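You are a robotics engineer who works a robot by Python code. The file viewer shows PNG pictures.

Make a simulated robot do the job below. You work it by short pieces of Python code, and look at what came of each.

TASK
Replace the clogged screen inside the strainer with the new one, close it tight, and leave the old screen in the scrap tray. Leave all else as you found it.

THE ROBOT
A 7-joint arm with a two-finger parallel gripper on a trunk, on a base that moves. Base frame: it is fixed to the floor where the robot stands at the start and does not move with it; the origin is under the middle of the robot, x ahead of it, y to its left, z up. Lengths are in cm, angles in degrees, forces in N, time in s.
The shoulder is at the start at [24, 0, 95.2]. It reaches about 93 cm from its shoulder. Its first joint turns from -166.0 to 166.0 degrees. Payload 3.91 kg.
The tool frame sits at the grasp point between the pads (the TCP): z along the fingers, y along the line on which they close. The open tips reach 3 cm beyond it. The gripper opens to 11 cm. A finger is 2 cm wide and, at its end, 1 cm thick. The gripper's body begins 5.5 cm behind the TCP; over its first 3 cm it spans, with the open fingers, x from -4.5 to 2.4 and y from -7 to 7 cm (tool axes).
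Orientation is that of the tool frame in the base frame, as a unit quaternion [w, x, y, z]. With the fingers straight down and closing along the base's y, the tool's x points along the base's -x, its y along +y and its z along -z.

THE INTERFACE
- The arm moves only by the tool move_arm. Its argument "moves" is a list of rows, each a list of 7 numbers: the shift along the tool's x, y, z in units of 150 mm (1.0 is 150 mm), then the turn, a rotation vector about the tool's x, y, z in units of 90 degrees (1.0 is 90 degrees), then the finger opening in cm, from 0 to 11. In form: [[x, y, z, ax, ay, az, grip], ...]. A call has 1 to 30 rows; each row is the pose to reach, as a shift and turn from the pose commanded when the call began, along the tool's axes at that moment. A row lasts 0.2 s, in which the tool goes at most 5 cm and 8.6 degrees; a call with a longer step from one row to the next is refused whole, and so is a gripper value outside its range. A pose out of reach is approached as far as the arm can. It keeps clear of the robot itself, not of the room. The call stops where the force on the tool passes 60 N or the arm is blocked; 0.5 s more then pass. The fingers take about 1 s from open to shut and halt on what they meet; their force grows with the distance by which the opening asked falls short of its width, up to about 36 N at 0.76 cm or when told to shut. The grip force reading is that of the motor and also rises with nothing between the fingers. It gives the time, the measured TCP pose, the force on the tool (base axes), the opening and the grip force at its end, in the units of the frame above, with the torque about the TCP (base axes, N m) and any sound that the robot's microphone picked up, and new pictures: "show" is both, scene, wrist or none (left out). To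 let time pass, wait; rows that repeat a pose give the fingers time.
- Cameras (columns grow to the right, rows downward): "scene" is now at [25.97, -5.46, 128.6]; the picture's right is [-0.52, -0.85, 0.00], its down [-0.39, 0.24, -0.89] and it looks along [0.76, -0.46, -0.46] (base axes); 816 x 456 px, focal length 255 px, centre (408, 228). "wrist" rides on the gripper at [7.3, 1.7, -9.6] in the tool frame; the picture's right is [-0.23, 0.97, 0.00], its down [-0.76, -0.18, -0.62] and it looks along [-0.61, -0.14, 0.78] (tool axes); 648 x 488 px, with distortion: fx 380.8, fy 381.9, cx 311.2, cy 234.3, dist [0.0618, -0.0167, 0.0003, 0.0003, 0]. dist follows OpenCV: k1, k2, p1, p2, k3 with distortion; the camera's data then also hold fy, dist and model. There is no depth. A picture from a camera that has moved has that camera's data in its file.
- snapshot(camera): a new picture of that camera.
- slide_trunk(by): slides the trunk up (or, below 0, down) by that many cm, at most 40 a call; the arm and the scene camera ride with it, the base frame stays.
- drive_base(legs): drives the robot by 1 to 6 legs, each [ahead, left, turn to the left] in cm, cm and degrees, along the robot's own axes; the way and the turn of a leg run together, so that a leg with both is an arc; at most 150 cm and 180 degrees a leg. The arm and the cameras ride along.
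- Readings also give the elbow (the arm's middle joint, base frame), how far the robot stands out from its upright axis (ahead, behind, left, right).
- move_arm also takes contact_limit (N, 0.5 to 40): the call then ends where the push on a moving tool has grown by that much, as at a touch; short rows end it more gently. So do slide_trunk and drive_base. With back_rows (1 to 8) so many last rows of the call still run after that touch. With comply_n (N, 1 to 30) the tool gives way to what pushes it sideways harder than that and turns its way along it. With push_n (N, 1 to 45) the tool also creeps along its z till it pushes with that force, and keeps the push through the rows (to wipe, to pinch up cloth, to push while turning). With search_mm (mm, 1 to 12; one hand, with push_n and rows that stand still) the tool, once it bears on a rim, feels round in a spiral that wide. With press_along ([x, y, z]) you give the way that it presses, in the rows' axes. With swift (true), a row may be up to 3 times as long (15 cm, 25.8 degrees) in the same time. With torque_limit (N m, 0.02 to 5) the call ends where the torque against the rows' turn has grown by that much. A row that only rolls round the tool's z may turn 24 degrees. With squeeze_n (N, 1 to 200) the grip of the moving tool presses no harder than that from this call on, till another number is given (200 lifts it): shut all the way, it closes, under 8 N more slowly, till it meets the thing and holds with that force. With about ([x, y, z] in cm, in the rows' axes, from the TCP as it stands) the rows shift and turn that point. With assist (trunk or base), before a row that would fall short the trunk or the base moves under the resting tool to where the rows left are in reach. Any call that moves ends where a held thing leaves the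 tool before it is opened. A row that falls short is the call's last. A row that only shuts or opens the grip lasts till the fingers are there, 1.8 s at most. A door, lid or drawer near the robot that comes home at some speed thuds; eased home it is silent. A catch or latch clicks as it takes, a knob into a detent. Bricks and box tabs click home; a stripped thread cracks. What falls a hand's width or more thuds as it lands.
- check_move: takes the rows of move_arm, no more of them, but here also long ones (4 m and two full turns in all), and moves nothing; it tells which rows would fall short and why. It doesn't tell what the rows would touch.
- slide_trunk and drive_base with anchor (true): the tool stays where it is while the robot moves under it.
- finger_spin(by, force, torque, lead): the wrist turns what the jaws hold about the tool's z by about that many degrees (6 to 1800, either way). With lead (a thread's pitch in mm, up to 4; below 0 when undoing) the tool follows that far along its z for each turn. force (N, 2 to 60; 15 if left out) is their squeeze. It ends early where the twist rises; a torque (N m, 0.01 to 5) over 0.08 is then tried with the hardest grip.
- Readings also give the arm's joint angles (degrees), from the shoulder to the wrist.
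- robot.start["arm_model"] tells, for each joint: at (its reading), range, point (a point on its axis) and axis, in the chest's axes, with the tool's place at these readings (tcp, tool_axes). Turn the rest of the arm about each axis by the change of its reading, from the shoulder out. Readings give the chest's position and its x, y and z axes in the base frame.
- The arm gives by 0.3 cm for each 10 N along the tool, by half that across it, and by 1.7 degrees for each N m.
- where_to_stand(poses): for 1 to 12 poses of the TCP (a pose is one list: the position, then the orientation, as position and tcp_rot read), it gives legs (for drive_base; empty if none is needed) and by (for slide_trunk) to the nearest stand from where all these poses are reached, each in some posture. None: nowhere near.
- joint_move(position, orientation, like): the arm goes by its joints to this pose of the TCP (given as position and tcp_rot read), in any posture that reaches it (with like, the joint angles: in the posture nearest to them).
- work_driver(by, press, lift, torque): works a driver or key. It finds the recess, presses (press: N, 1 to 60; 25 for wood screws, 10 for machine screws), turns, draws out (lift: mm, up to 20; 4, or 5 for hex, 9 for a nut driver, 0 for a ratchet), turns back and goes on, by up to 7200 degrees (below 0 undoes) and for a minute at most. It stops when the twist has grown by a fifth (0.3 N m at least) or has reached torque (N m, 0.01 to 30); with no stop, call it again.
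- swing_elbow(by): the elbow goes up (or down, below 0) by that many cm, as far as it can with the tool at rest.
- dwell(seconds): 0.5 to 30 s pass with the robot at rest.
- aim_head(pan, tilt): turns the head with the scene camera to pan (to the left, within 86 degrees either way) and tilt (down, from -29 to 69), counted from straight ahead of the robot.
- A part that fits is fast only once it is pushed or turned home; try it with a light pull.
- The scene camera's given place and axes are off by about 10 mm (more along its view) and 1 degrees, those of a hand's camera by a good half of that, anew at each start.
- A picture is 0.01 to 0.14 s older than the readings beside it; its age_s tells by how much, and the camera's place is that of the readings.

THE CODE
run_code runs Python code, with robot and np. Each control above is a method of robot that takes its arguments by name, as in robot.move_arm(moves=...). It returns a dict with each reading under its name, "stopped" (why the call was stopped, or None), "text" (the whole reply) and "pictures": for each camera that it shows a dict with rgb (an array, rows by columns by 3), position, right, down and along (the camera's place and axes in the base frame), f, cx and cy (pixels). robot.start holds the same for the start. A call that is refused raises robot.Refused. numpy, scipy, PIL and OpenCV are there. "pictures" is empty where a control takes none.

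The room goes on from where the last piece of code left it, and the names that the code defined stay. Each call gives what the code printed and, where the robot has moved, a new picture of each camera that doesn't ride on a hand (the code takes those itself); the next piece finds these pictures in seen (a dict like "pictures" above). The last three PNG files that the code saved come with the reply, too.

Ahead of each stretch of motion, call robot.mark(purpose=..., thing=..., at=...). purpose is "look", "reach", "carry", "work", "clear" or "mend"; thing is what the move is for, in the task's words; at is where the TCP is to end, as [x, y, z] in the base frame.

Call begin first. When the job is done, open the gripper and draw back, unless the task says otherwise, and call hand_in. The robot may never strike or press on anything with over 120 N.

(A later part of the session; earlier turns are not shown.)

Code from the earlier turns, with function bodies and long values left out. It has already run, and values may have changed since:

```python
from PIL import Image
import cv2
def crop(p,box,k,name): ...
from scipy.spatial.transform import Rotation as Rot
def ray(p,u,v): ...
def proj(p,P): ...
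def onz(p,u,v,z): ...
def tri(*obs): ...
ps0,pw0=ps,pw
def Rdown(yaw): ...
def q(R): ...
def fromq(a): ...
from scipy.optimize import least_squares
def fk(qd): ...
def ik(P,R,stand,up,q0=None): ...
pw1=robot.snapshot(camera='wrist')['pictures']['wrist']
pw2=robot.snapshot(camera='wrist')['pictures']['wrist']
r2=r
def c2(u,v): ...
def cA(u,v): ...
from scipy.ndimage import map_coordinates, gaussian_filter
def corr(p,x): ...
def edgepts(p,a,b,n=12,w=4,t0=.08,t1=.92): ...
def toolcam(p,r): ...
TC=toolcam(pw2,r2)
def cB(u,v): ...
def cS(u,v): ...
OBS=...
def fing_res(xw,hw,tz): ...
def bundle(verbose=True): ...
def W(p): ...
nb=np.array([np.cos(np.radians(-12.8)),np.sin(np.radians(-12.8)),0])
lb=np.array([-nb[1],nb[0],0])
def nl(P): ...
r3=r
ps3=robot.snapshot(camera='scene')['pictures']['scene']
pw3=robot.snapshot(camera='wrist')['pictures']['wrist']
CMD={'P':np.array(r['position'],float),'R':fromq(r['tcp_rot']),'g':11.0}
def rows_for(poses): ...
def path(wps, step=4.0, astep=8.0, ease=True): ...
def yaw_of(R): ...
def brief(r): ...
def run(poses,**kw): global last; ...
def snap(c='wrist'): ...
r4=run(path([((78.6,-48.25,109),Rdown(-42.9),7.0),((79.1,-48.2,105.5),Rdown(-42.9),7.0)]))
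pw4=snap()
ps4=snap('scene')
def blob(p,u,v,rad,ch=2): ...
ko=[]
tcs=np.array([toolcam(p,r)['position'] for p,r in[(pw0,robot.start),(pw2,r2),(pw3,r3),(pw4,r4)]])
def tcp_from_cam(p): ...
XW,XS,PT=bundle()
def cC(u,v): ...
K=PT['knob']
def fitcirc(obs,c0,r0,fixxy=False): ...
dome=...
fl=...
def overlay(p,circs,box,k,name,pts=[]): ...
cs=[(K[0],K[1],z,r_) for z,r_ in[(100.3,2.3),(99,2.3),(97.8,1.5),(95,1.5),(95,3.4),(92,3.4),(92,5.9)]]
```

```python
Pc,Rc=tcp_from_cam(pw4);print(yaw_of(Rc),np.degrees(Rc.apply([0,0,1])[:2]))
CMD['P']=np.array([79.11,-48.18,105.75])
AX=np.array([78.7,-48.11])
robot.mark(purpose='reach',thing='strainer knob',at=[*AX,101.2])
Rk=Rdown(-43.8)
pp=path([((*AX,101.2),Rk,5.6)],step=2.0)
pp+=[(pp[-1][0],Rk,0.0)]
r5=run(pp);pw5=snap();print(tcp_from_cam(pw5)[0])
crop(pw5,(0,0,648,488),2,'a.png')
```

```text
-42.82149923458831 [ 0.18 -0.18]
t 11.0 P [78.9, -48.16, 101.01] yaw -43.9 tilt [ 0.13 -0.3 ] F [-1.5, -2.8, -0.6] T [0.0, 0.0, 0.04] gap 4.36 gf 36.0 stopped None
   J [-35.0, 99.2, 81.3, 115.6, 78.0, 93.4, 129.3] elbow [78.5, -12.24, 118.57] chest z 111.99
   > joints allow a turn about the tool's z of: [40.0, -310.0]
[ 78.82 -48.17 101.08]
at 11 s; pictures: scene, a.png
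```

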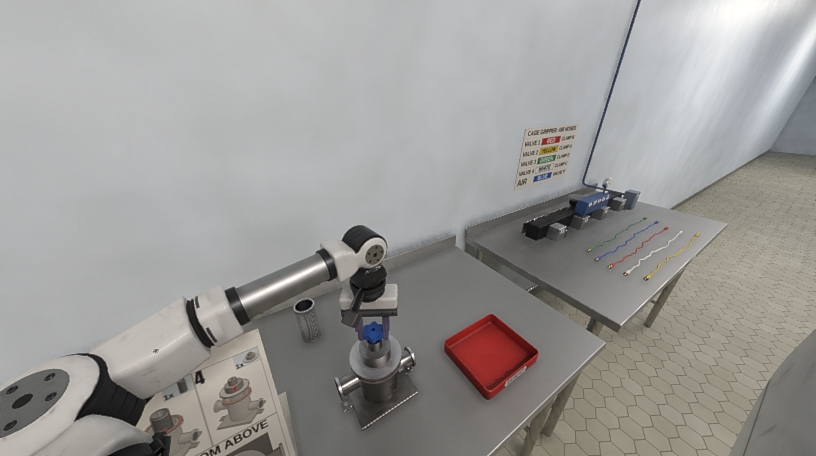

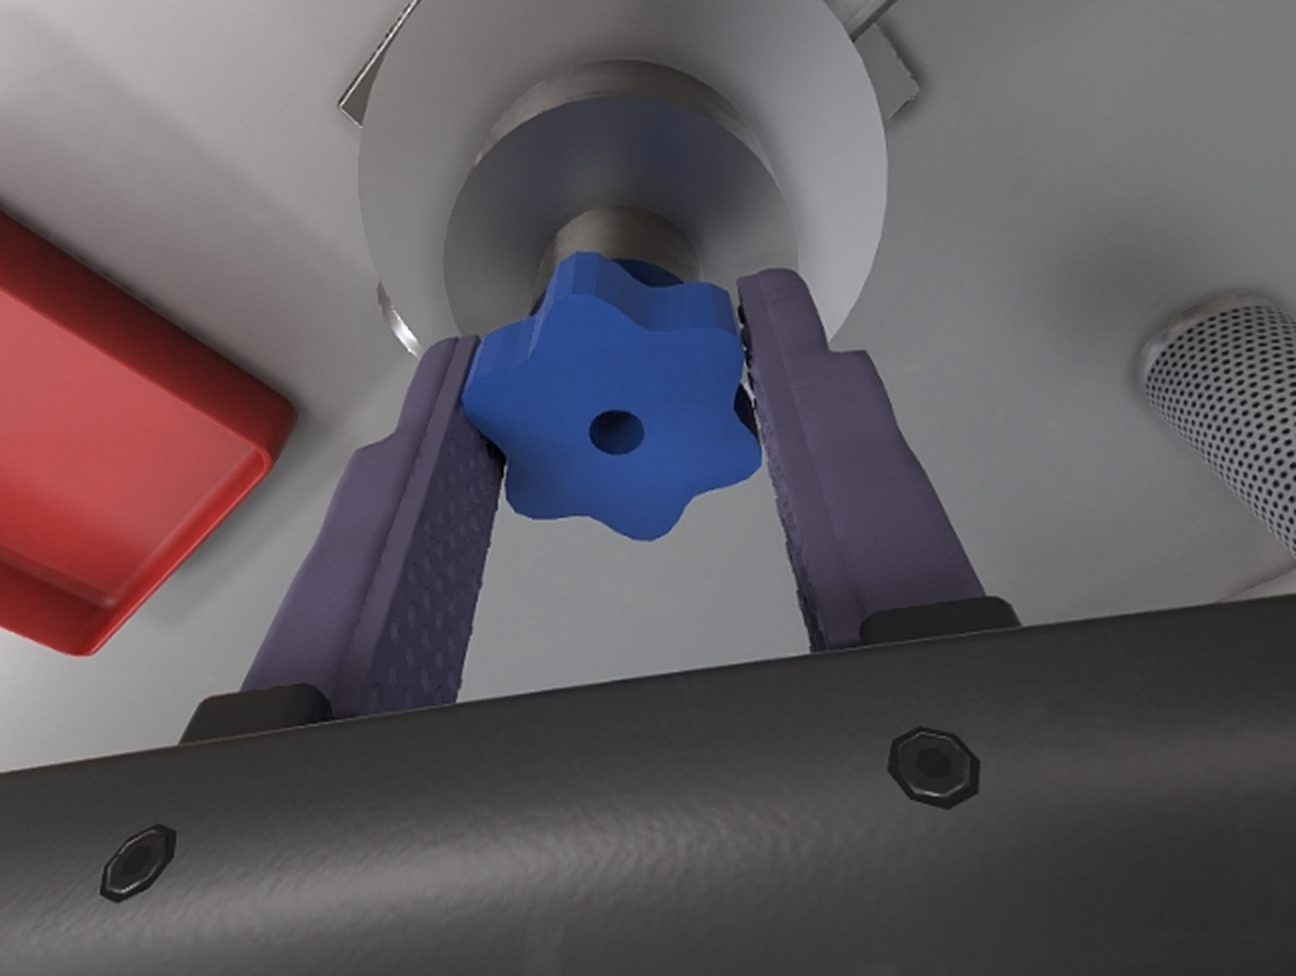

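```python
robot.mark(purpose='work',thing='strainer knob',at=[*AX,101.4])
def roll(degs,dz=0,g=0.0,step=20,**kw):
    # degs about tool z (+ = clockwise from above); dz up in cm
    global last
    n=int(np.ceil(abs(degs)/step));w=np.ones(n+(1 if n>2 else 0))
    if n>2: w[0]=w[-1]=.5
    f=np.cumsum(w)/w.sum()
    rows=[[0,0,float(-dz*t/15),0,0,float(degs*t/90),g] for t in f]
    r=robot.move_arm(moves=rows,**kw);last=r
    if r['stopped'] or 'push_n' in kw: CMD.update(P=np.array(r['position'],float),R=fromq(r['tcp_rot']))
    else: CMD.update(P=CMD['P']+CMD['R'].apply([0,0,-dz]),R=CMD['R']*Rot.from_euler('z',degs,degrees=True))
    CMD['g']=g;brief(r);return r
r=roll(-6,step=3)
if not r['stopped']:
    r=roll(-24,dz=0.01,step=8)
pw6=snap();crop(pw6,(0,0,648,488),2,'a.png')
```

```text
t 11.8 P [78.9, -48.16, 101.01] yaw -37.9 tilt [ 0.14 -0.29] F [-0.1, -0.3, 0.8] T [-0.04, -0.02, -0.13] gap 4.36 gf 35.8 stopped None
   J [-35.0, 99.7, 81.6, 115.6, 77.7, 93.0, 123.4] elbow [78.14, -11.69, 118.53] chest z 111.99
   > joints allow a turn about the tool's z of: [50.0, -300.0]
t 12.9 P [78.88, -48.19, 101.02] yaw -13.8 tilt [ 0.09 -0.24] F [1.3, 1.5, 3.1] T [-0.01, 0.02, -0.04] gap 4.36 gf 35.9 stopped None
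   J [-35.1, 101.7, 82.8, 115.6, 76.6, 91.1, 99.5] elbow [77.68, -12.28, 120.06] chest z 112.0
   > joints allow a turn about the tool's z of: [70.0, -280.0]
at 13 s; pictures: scene, a.png
```

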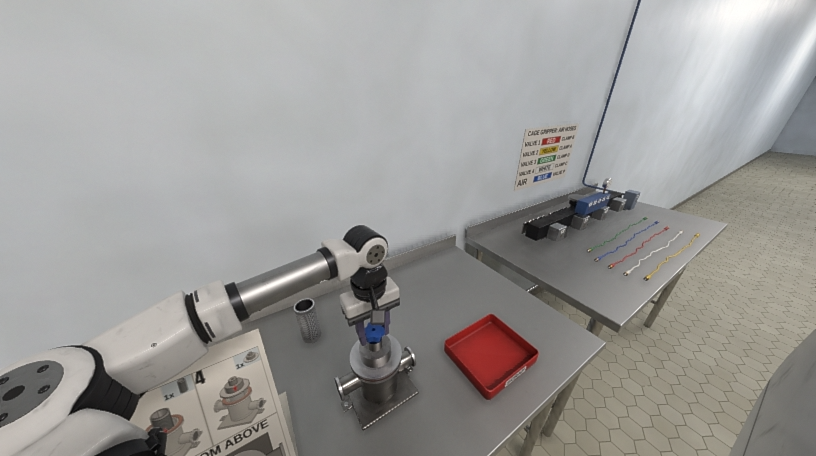

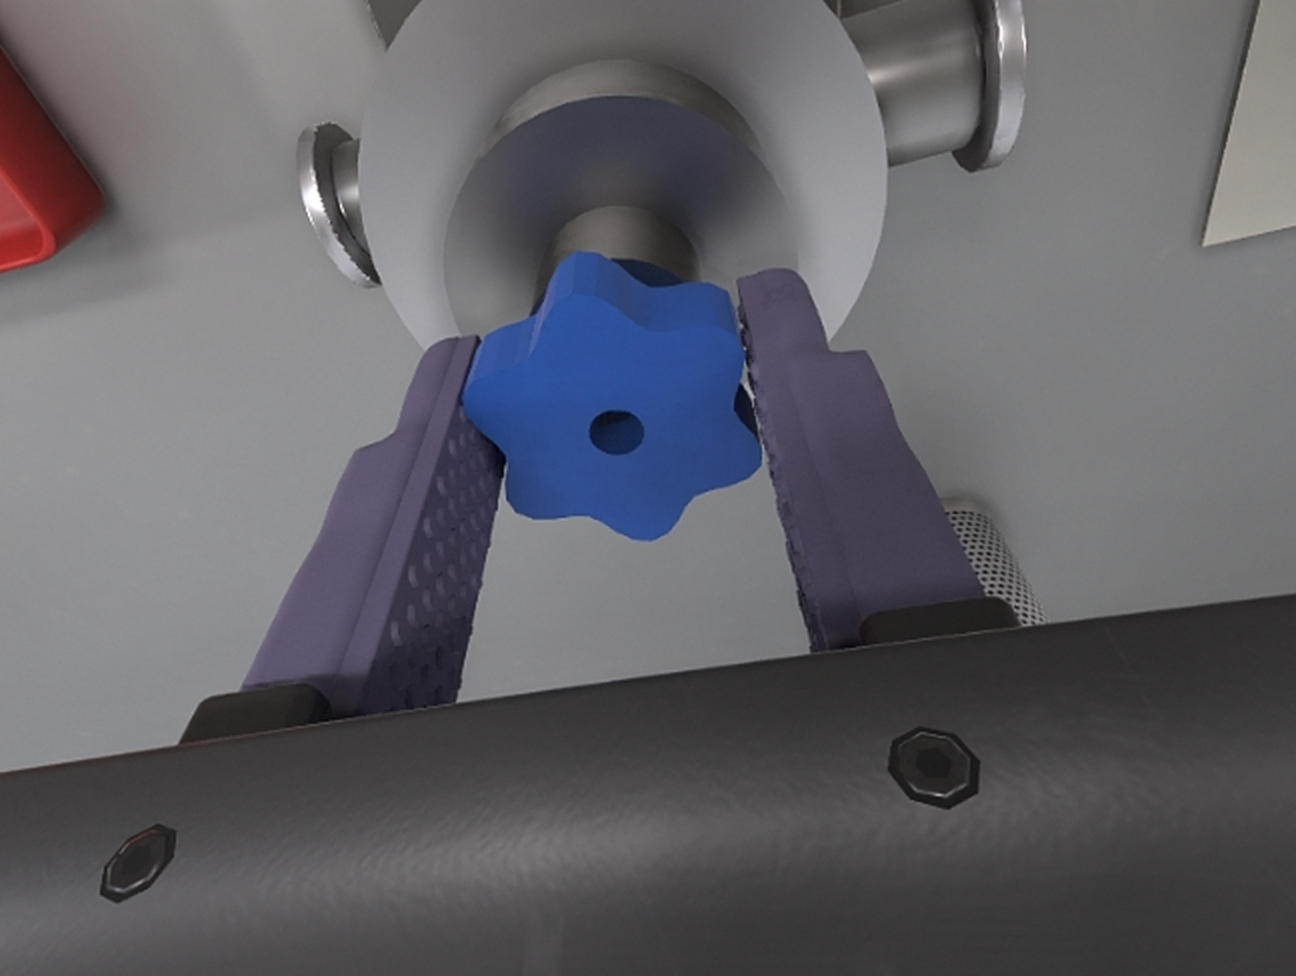

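```python
try:
    r=roll(-210,dz=0.17,step=22)
except robot.Refused as e:
    print(e); r=roll(-210,step=22)
pw7=snap();crop(pw7,(0,0,648,488),2,'a.png')
for p in (pw5,pw6,pw7): print(tcp_from_cam(p)[0],blob(p,*c2(616,432),18))
print(CMD)
```

```text
t 15.4 P [78.9, -48.13, 101.12] yaw -163.7 tilt [0.1  0.13] F [3.5, -1.2, -1.1] T [0.2, -0.09, -0.04] gap 4.36 gf 36.7 stopped None
   J [-35.6, 109.3, 87.4, 115.2, 71.4, 84.3, -108.3] elbow [76.55, -11.9, 124.43] chest z 111.94
   > joints allow a turn about the tool's z of: [280.0, -70.0]
[ 78.82 -48.17 101.08] ((307.62023735046387, 215.5732250213623), array([22.39, 27.28]))
[ 78.81 -48.07 101.04] ((307.76282501220703, 215.6449317932129), array([22.35, 27.38]))
[ 78.93 -47.94 101.17] ((307.82098388671875, 215.57145881652832), array([22.51, 27.74]))
{'P': array([ 78.7 , -48.11, 101.38]), 'R': Rotation.from_matrix(array([[ 0.96,  0.28, -0.  ],
                            [ 0.28, -0.96,  0.  ],
                            [ 0.  , -0.  , -1.  ]])), 'g': 0.0}
at 15 s; pictures: scene, a.png
```

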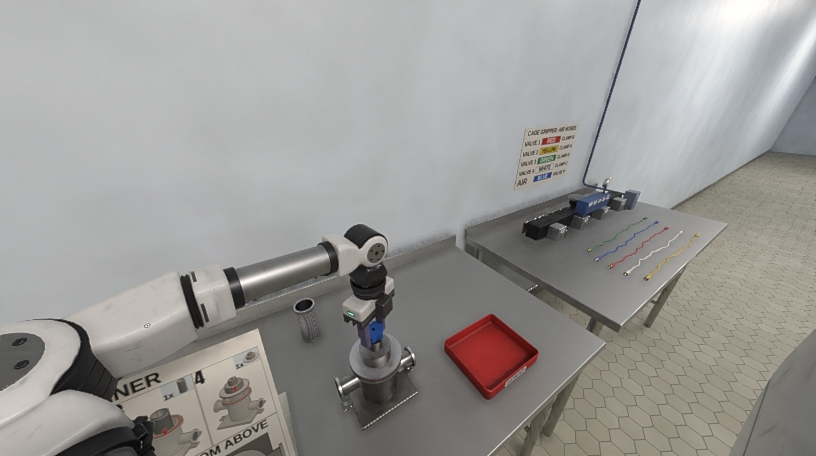

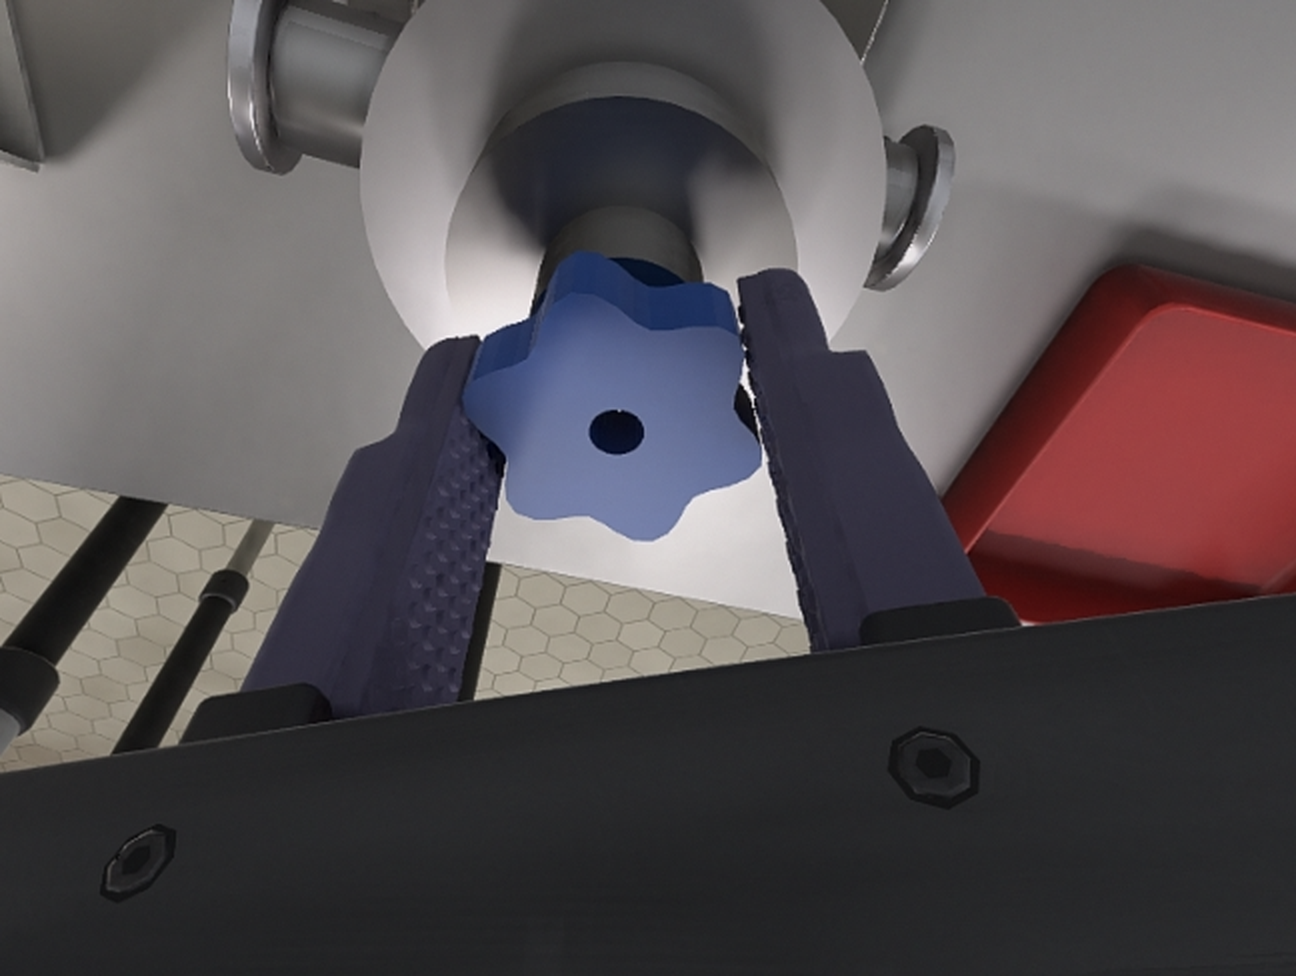

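```python
r=roll(-33,dz=0.15,step=20)
turned=273
def stroke(degs,dz_back,dz,gopen=5.6,**kw):
    # open, roll back by -degs, shut, roll by degs
    global last
    n=int(np.ceil(abs(degs)/23.5));w=np.ones(n+1);w[0]=w[-1]=.5;f=np.cumsum(w)/w.sum()
    rows=[[0,0,0,0,0,0,gopen]]+[[0,0,float(-dz_back*t/15),0,0,float(-degs*t/90),gopen] for t in f]
    rows+=[rows[-1][:6]+[0.0]]
    rows+=[[0,0,float(-(dz_back+dz*t)/15),0,0,float(-degs*(1-t)/90),0.0] for t in f]
    r=robot.move_arm(moves=rows,**kw);last=r
    if r['stopped']: CMD.update(P=np.array(r['position'],float),R=fromq(r['tcp_rot']))
    else: CMD['P']=CMD['P']+CMD['R'].apply([0,0,-(dz+dz_back)])
    brief(r);return r
if r['force'][2]<-3 and not r['stopped']:
    r=stroke(-300,-0.18,0.18+0.11);turned+=300
pw8=snap();crop(pw8,(0,0,648,488),2,'a.png');print(blob(pw8,*c2(616,432),18))
```

```text
t 16.3 P [78.88, -48.09, 101.13] yaw -130.5 tilt [-0.05  0.1 ] F [4.9, -0.7, -3.5] T [0.01, -0.05, 0.0] gap 4.36 gf 35.6 stopped None
   J [-35.7, 108.9, 87.1, 115.3, 71.7, 84.6, -141.5] elbow [76.93, -12.11, 124.16] chest z 112.32
   > joints allow a turn about the tool's z of: [310.0, -30.0]
t 24.1 P [78.91, -48.0, 101.1] yaw -130.6 tilt [0.21 0.1 ] F [7.1, -0.3, -1.2] T [0.04, 0.01, -0.01] gap 4.36 gf 35.6 stopped None
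   J [-35.9, 111.1, 88.2, 115.4, 70.4, 82.7, -140.8] elbow [76.45, -12.23, 125.49] chest z 112.27
   > joints allow a turn about the tool's z of: [310.0, -30.0]
((308.37357330322266, 217.16774940490723), array([22.61, 27.66]))
at 24 s; pictures: scene, a.png
```

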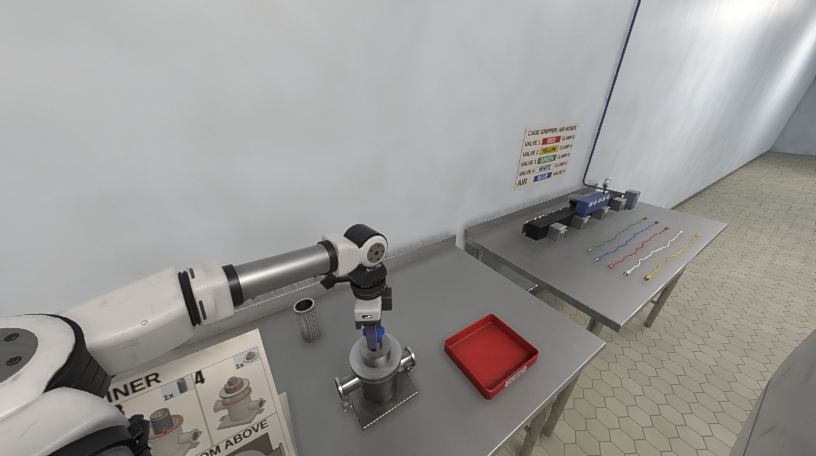

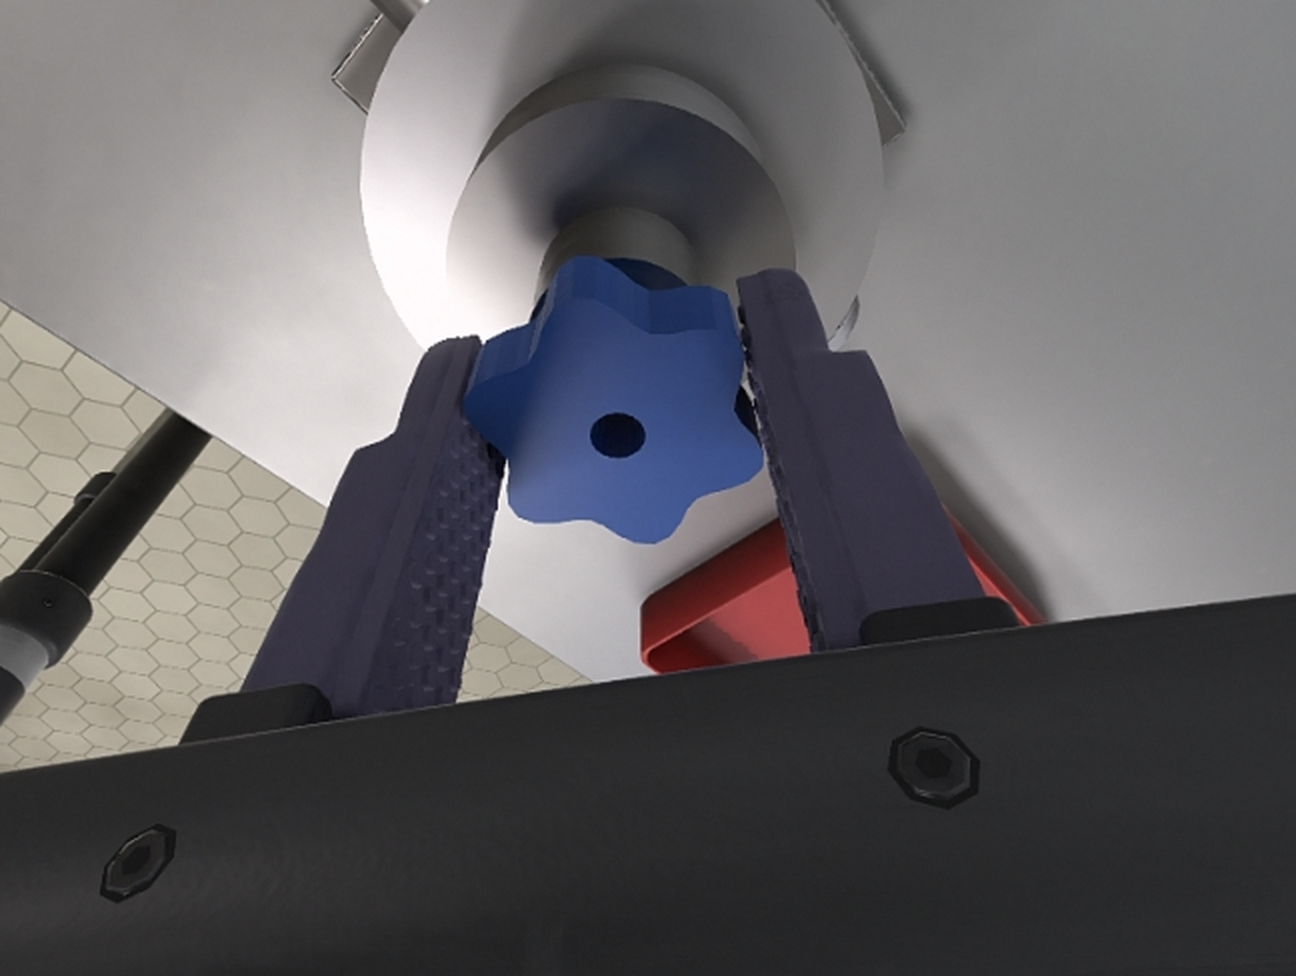

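```python
def TP(p):
    o=dict(TC);o['rgb']=p['rgb'];return corr(o,XW)
def circ_edges(c,ctr,rad,angs,w=4,Rm=np.eye(3)):
    im=c['rgb'].astype(float);s=np.arange(-w,w+.01,.1);out=[];st=[]
    for a in np.radians(angs):
        e=Rm@np.array([np.cos(a),np.sin(a),0]);t=Rm@np.array([-np.sin(a),np.cos(a),0])
        p0,p1=proj(c,[ctr+rad*e,ctr+rad*e+.02*t]);d=(p1-p0)/np.linalg.norm(p1-p0);nn=np.array([-d[1],d[0]])
        if not(w+2<p0[0]<im.shape[1]-w-2 and w+2<p0[1]<im.shape[0]-w-2): continue
        g=0
        for ch in range(3):
            pr=np.mean([map_coordinates(im[...,ch],[(p0+k*d)[1]+s*nn[1],(p0+k*d)[0]+s*nn[0]],order=1) for k in (-1,0,1)],0)
            g=g+gaussian_filter(pr,6,order=1,mode='nearest')**2
        out.append(p0+s[np.argmax(g)]*nn);st.append(np.sqrt(g.max())*10)
    out=np.array(out);st=np.array(st);return out[st>6]
def fitc(c,ctr,rad,angs,fix='r',w=4,it=2):
    ctr=np.array(ctr,float)
    for i in range(it):
        E=circ_edges(c,ctr,rad,angs,w if i==0 else 2);rs=[ray(c,*e) for e in E];o=rs[0][0];D=np.array([d for _,d in rs])
        def f(x):
            z,r_=(x[2],rad) if fix=='r' else (ctr[2],x[2])
            P=o+D*((z-o[2])/D[:,2])[:,None];return np.linalg.norm(P[:,:2]-x[:2],axis=1)-r_
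        s=least_squares(f,[ctr[0],ctr[1],ctr[2] if fix=='r' else rad],loss='cauchy',f_scale=.015)
        if fix=='r': ctr=s.x
        else: ctr=np.r_[s.x[:2],ctr[2]];rad=s.x[2]
    return ctr,rad,len(E),float(np.median(np.abs(s.fun)))
for p in (pw5,pw6,pw7,pw8):
    print(fitc(TP(p),(0,0,5.85),3.53,np.arange(-100,101,4)),fitc(TP(p),(0,0,8.7),5.95,np.r_[np.arange(-125,-40,3),np.arange(45,135,3)]),tcp_from_cam(p)[0])
```

```text
(array([-0.01,  0.01,  5.68]), 3.53, 43, 0.002933434007249325) (array([-0.06,  0.01,  8.63]), 5.95, 50, 0.005621416232981069) [ 78.82 -48.17 101.08]
(array([-0.01,  0.01,  5.68]), 3.53, 45, 0.003774790801807537) (array([-0.06,  0.  ,  8.63]), 5.95, 45, 0.005164872941342047) [ 78.81 -48.07 101.04]
(array([-0.04,  0.01,  5.75]), 3.53, 45, 0.0024993740196874725) (array([-0.12,  0.  ,  8.7 ]), 5.95, 50, 0.003754656015288127) [ 78.93 -47.94 101.17]
(array([-0.09, -0.01,  5.86]), 3.53, 43, 0.002361355451180991) (array([-0.18, -0.04,  8.78]), 5.95, 46, 0.007939337330289842) [ 78.75 -47.87 101.24]
at 24 s; pictures: none, as the robot has not moved
```

```python
def stroke(degs,dz_back,dz,gopen=5.6,dxy=(0,0),**kw):
    global last
    n=int(np.ceil(abs(degs)/23.5));w=np.ones(n+1);w[0]=w[-1]=.5;f=np.cumsum(w)/w.sum()
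    s=CMD['R'].inv().apply([dxy[0],dxy[1],0])/15
    rows=[[0,0,0,0,0,0,gopen]]+[[float(s[0]*t),float(s[1]*t),float(-dz_back*t/15),0,0,float(-degs*t/90),gopen] for t in f]
    rows+=[rows[-1][:6]+[0.0]]
    rows+=[[float(s[0]),float(s[1]),float(-(dz_back+dz*t)/15),0,0,float(-degs*(1-t)/90),0.0] for t in f]
    r=robot.move_arm(moves=rows,**kw);last=r
    if r['stopped']: CMD.update(P=np.array(r['position'],float),R=fromq(r['tcp_rot']))
    else: CMD['P']=CMD['P']+CMD['R'].apply([0,0,-(dz+dz_back)])+[dxy[0],dxy[1],0]
    brief(r);return r
hz=5.86
for i in range(4):
    r=stroke(-300,-0.1 if i==0 else -0.3,0.3+0.104,dxy=(0.07,0) if i==0 else (0,0));turned+=300
    p=snap();c=fitc(TP(p),(0,0,hz+.12),3.53,np.arange(-100,101,4));print(turned,c,blob(p,*c2(617,434),19)[0]);hz=c[0][2]
    if r['stopped'] or r['force'][2]>-3: break
crop(p,(0,0,648,488),2,'a.png')
```

```text
t 32.1 P [78.89, -48.2, 101.49] yaw -130.7 tilt [0.06 0.15] F [1.5, -2.7, -8.1] T [-0.03, -0.06, -0.07] gap 4.36 gf 35.9 stopped None
   J [-35.6, 107.4, 85.6, 115.3, 72.5, 86.5, -141.9] elbow [77.13, -11.81, 123.17] chest z 112.3
   > joints allow a turn about the tool's z of: [310.0, -30.0]
873 (array([ 0.01, -0.  ,  6.13]), 3.53, 42, 0.0032279749939312374) (307.58970642089844, 211.51207733154297)
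t 40.7 P [78.89, -48.2, 101.51] yaw -130.5 tilt [-0.05  0.1 ] F [2.5, -2.4, -6.7] T [-0.06, -0.03, -0.03] gap 4.36 gf 36.3 stopped None
   J [-35.6, 107.4, 85.4, 115.2, 72.4, 86.7, -142.1] elbow [76.99, -12.0, 123.32] chest z 112.12
   > joints allow a turn about the tool's z of: [310.0, -30.0]
1173 (array([0.01, 0.  , 6.18]), 3.53, 43, 0.0038669489053262396) (307.4891757965088, 212.80014419555664)
t 49.4 P [78.89, -48.07, 101.88] yaw -130.7 tilt [ 0.25 -0.26] F [0.0, -0.7, 0.0] T [-0.03, -0.04, 0.01] gap 4.32 gf 36.1 stopped None
   J [-36.0, 111.0, 87.1, 115.2, 70.0, 83.5, -140.8] elbow [76.51, -12.19, 125.15] chest z 112.21
   > joints allow a turn about the tool's z of: [310.0, -30.0]
1473 (array([0.05, 0.04, 6.6 ]), 3.53, 42, 0.002873756211846823) (307.5027141571045, 213.13833045959473)
at 49 s; pictures: scene, a.png
```

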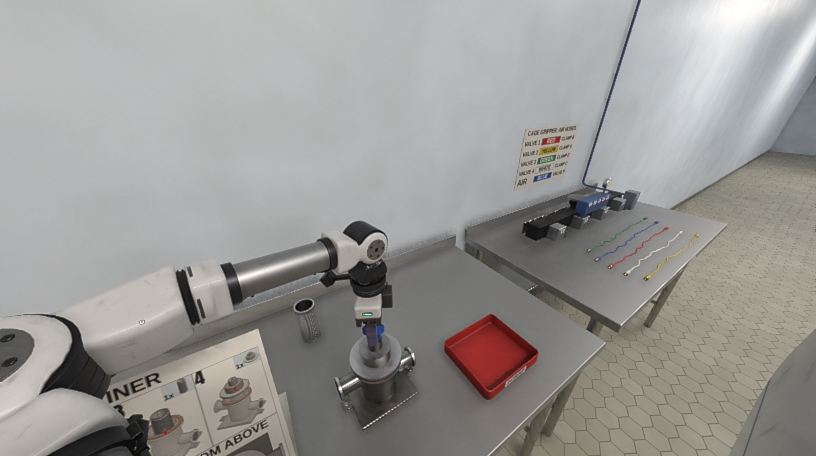

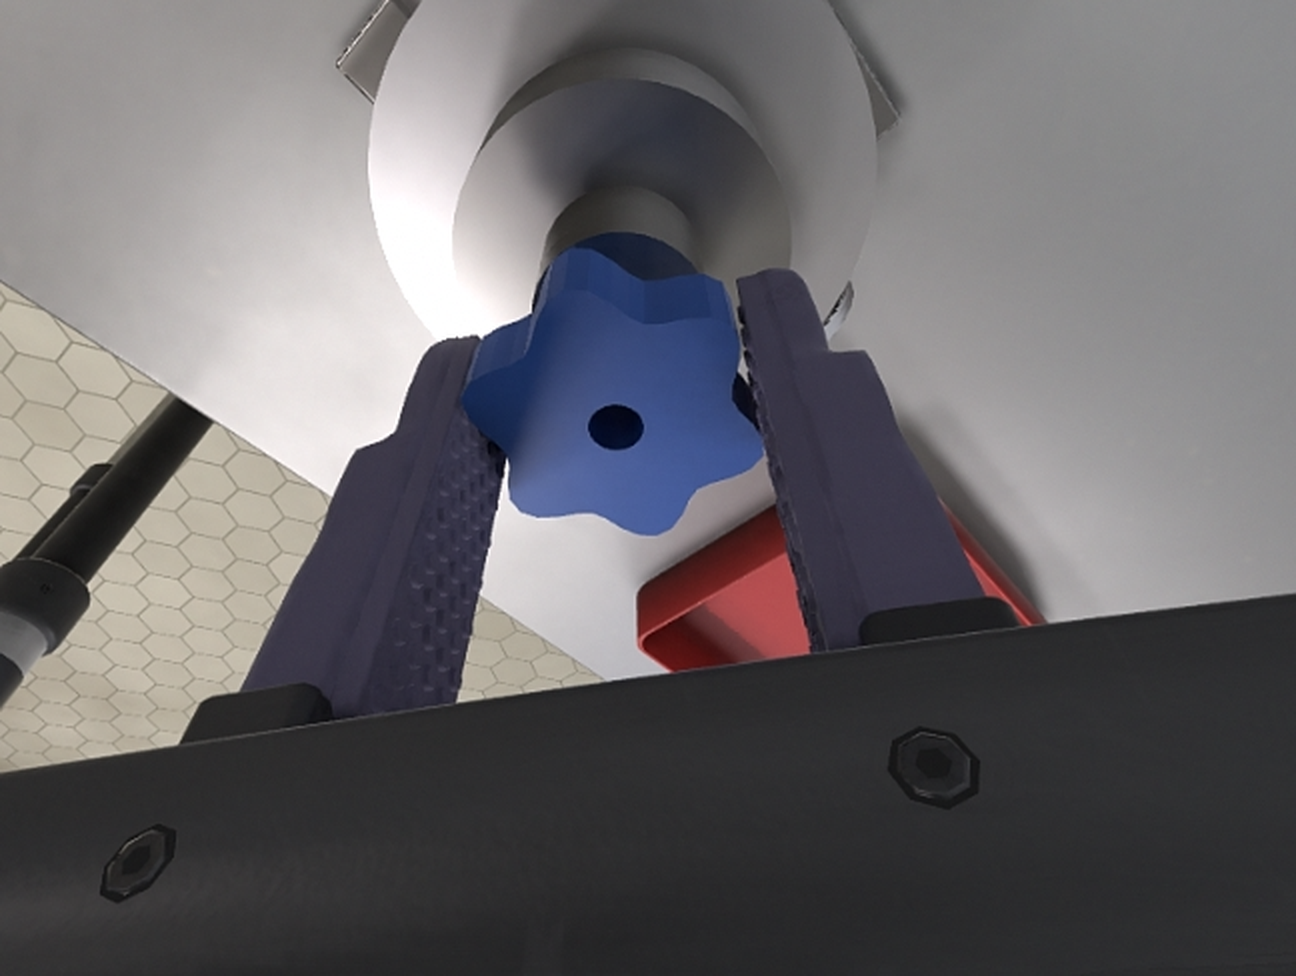

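```python
pw9=p
print(CMD['P'])
def B(n,l): return (n*nb+l*lb)[:2]
CMD['P']=np.array([78.87,-48.08,101.92]);CMD['yaw']=229.3
def go(wps,step=3.5,astep=20,tail=None,check=False,**kw):
    # wps: (x,y,z,yaw,g), tool straight down; yaw unwrapped
    global last
    cur=np.r_[CMD['P'],CMD['yaw']];a=cur;segs=[]
    for w in wps:
        b=np.array(w[:4],float);st=w[5] if len(w)>5 else step
        c=max(np.linalg.norm(b[:3]-a[:3])/st,abs(b[3]-a[3])/astep,1e-3);segs.append((a,b,w[4],c));a=b
    out=[]
    for i,(a,b,g,c) in enumerate(segs):
        e0=i==0 and c>1;e1=i==len(segs)-1 and c>1
        n=int(np.ceil(c+.5*e0+.5*e1));w=np.ones(n)
        if e0:w[0]=.5
        if e1:w[-1]=.5
        out+=[(a+f*(b-a),g) for f in np.cumsum(w)/w.sum()]
    if tail is not None: out.append((out[-1][0],tail))
    R0=Rdown(CMD['yaw'])
    rows=[[float(v) for v in np.r_[R0.inv().apply(x[:3]-cur[:3])/15,0,0,-(x[3]-cur[3])/90,g]] for x,g in out]
    if check: print(len(rows),robot.check_move(moves=rows)['text']);return
    r=robot.move_arm(moves=rows,**kw);last=r
    if r['stopped'] or 'push_n' in kw:
        y=yaw_of(fromq(r['tcp_rot']));ye=out[-1][0][3]
        CMD.update(P=np.array(r['position'],float),yaw=ye+(y-ye+180)%360-180)
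    else: CMD.update(P=out[-1][0][:3].copy(),yaw=out[-1][0][3])
    CMD.update(R=Rdown(CMD['yaw']),g=out[-1][1]);brief(r);return r
AX=np.array([78.87,-48.13]);KP=B(73,-38)
robot.mark(purpose='carry',thing='strainer knob',at=[*KP,83.5])
mid=AX+(KP-AX)*.65
wp=[(*CMD['P'][:2],105,229.3,0,1.5),(*mid,103,90,0),(*KP,95,15,0),(*KP,85.5,-12.8,0)]
go(wp,check=True)
r=go(wp)
pw10=snap();ps10=snap('scene');crop(pw10,(0,0,648,488),2,'a.png');crop(ps10,(320,300,500,456),6,'b.png')
```

```text
[ 78.77 -48.11 102.15]
18 every row is in reach
Traceback (most recent call last):
  File "code21", line 35, in <module>
    r=go(wp)
  File "code21", line 24, in go
    r=robot.move_arm(moves=rows,**kw);last=r
Refused: row 4 steps farther than a row can; nothing moved
at 49 s; pictures: scene
```

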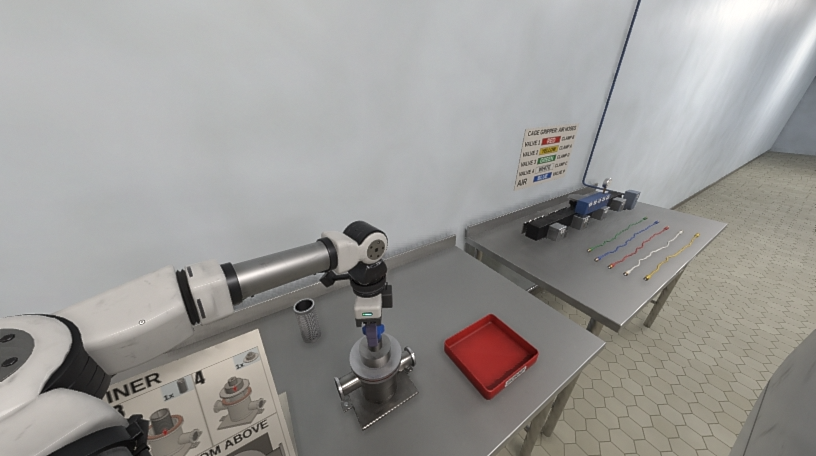

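```python
r=go([(*CMD['P'][:2],105,229.3,0,1.5)])
pw10a=snap()
if not r['stopped'] and r['finger_gap']>4:
    r=go(wp[1:],astep=18,step=3,swift=True)
pw10=snap();ps10=snap('scene');crop(pw10,(0,0,648,488),2,'a.png');crop(ps10,(320,300,500,456),6,'b.png');crop(pw10a,(0,0,648,488),2,'c.png')
```

```text
t 50.4 P [78.89, -48.14, 104.98] yaw -131.0 tilt [ 0.2  -0.16] F [0.1, 0.5, -0.1] T [0.0, -0.03, 0.03] gap 4.32 gf 36.2 stopped None
   J [-36.0, 109.0, 81.5, 113.6, 69.5, 89.7, -141.0] elbow [76.65, -12.04, 124.37] chest z 112.08
   > joints allow a turn about the tool's z of: [310.0, -30.0]
t 54.7 P [62.68, -53.23, 85.45] yaw -12.9 tilt [-0.01 -0.11] F [0.1, 0.3, -1.0] T [0.05, 0.03, -0.03] gap 4.32 gf 35.8 stopped None
   J [-19.3, 84.2, 97.7, 130.0, 99.3, 87.9, 68.7] elbow [80.16, -21.55, 107.97] chest z 112.07
   > joints allow a turn about the tool's z of: [100.0, -250.0]
at 55 s; pictures: scene, a.png, b.png, c.png
```

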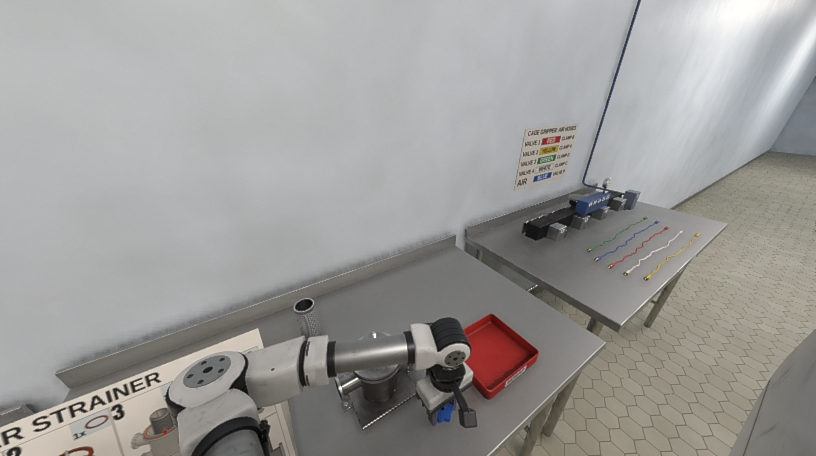

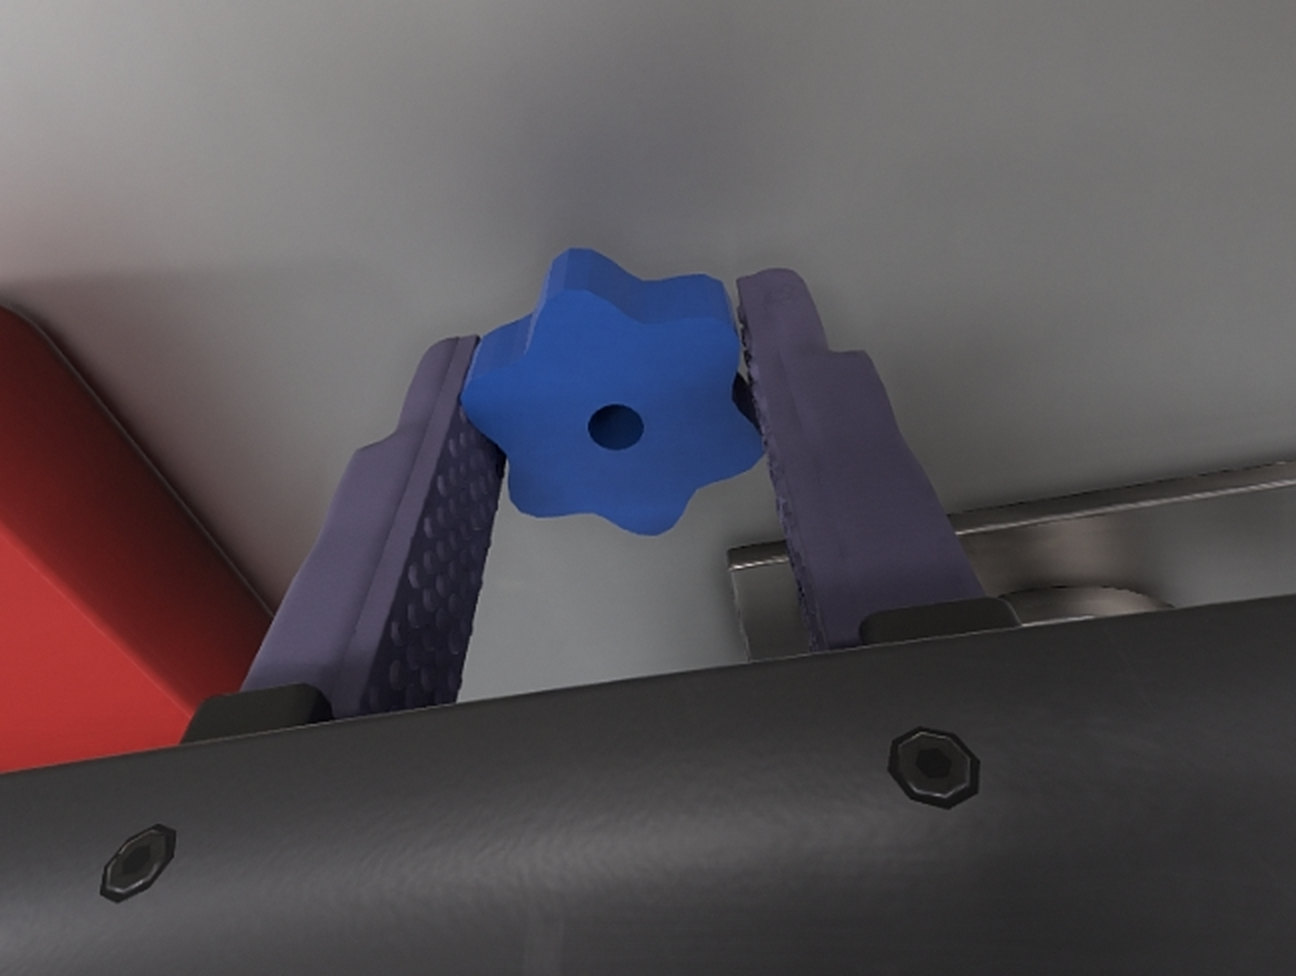

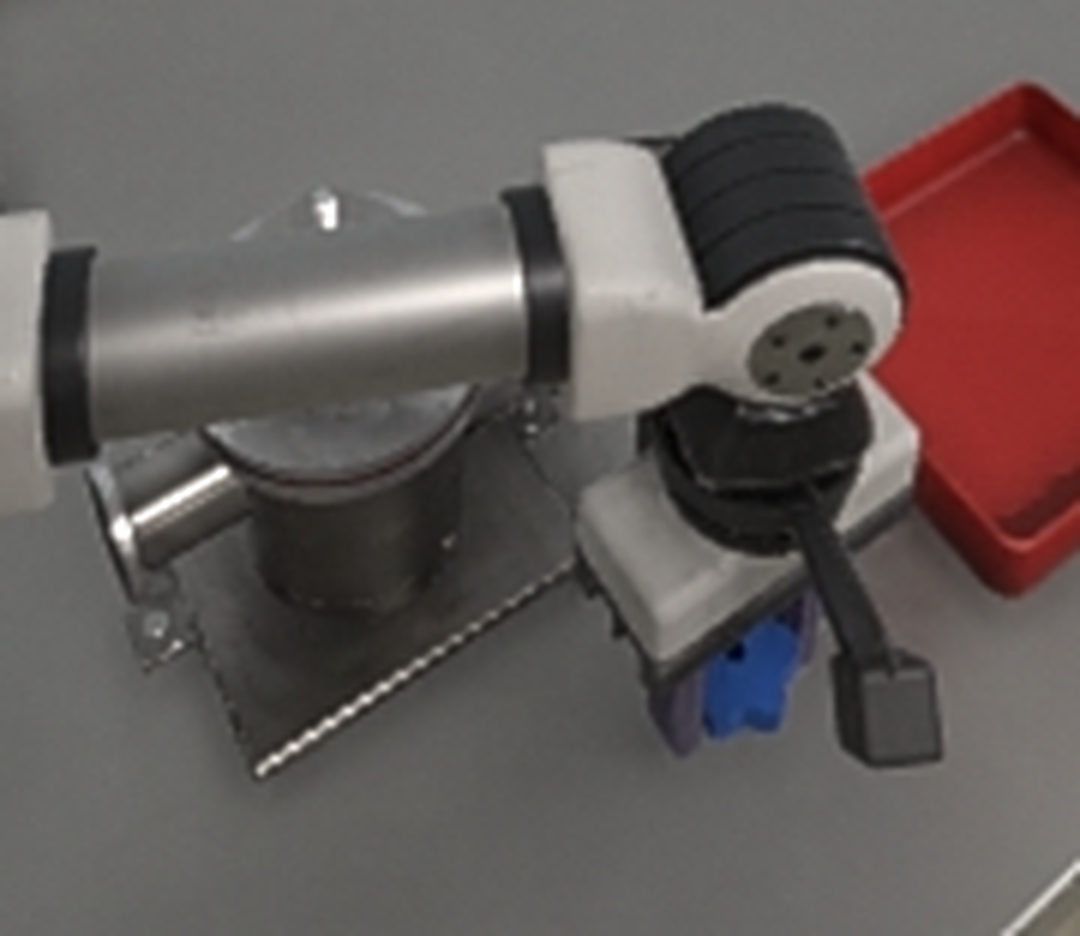

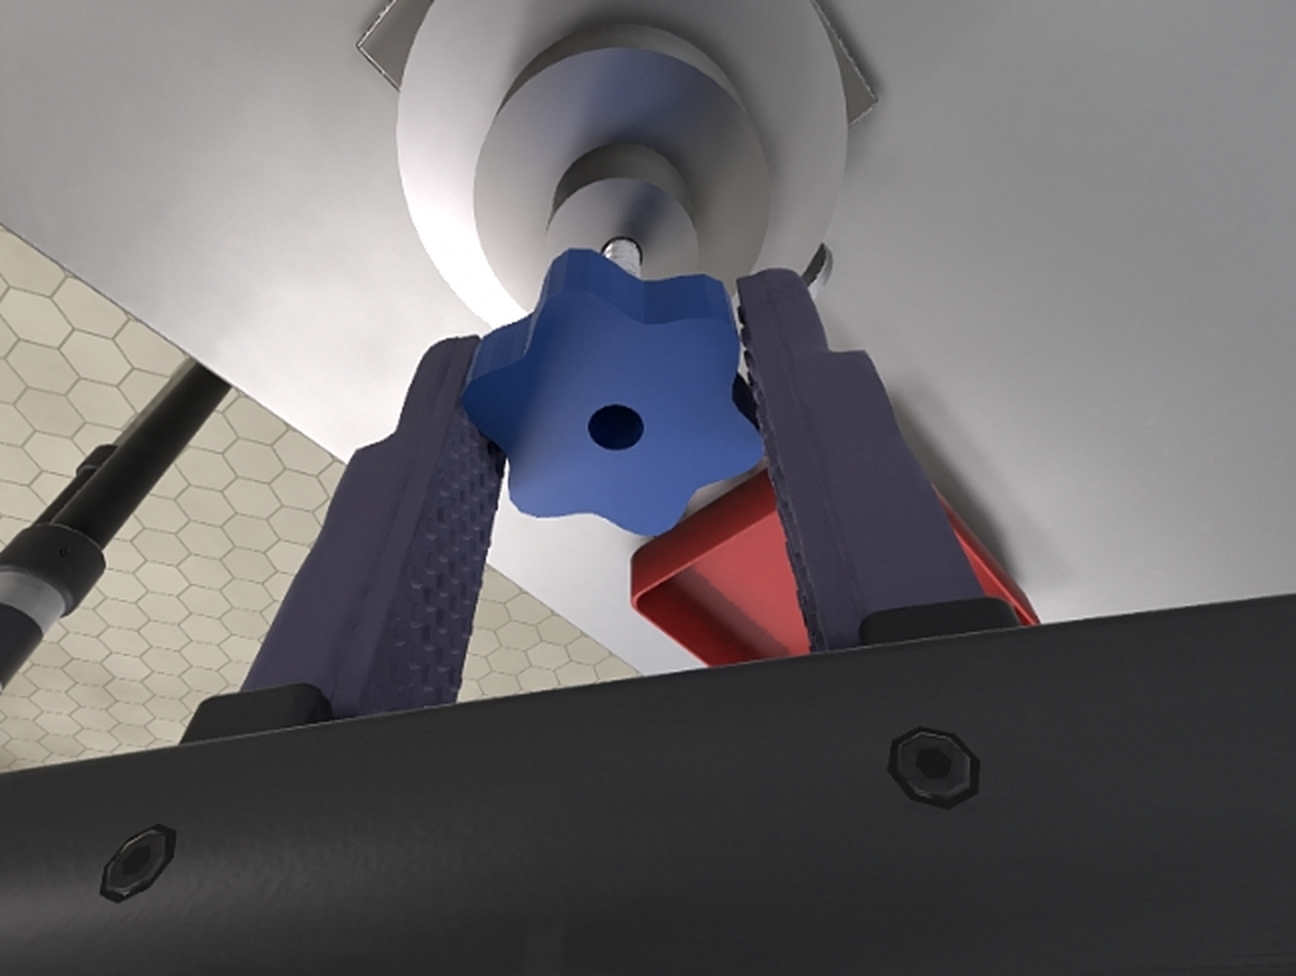

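```python
r=go([(*KP,84.2,-12.8,0,.5),(*KP,82.6,-12.8,0,.15)],contact_limit=3)
pw11=snap();print(blob(pw11,*c2(616,428),19),tcp_from_cam(pw11)[0]);crop(pw11,(0,0,648,488),2,'a.png')
c=fitc(TP(pw10a),(0,0,9.7),3.53,np.arange(-100,101,4));print(c)
for z in (6.8,7.0,7.2,7.4): print(fitc(TP(pw10a),(0.05+(7.1-z)*.42,0,z),1.62,np.arange(-90,91,5),fix='z'))
```

```text
t 57.7 P [62.69, -53.31, 83.35] yaw -12.9 tilt [ 0.09 -0.24] F [1.8, 0.1, 0.5] T [-0.04, 0.0, -0.01] gap 4.32 gf 35.9 stopped stopped in row 13: the force on the tool changed by as much as was asked; the commanded pose now lies on the row's line, as far along as the tool got
   J [-19.3, 82.3, 100.4, 129.3, 102.7, 86.9, 68.9] elbow [79.83, -21.68, 106.66] chest z 112.06
   > joints allow a turn about the tool's z of: [100.0, -250.0]
   > stopped in row 13: the force on the tool changed by as much as was asked; the commanded pose now lies on the row's line, as far along as the tool got
((307.46085929870605, 213.07613945007324), array([22.51, 27.65])) [ 62.73 -53.31  83.46]
(array([0.03, 0.  , 9.49]), 3.53, 43, 0.0029466526014276795)
(array([0.16, 0.06, 6.8 ]), np.float64(1.6280328489033586), 30, 0.0027249502876309784)
(array([0.08, 0.04, 7.  ]), np.float64(1.6498398852478107), 30, 0.0035739145499268377)
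(array([-0.  ,  0.02,  7.2 ]), np.float64(1.6712554886082611), 30, 0.003533808850345599)
(array([-0.08,  0.  ,  7.4 ]), np.float64(1.6846668113153302), 31, 0.004082605484610813)
at 58 s; pictures: scene, a.png
```

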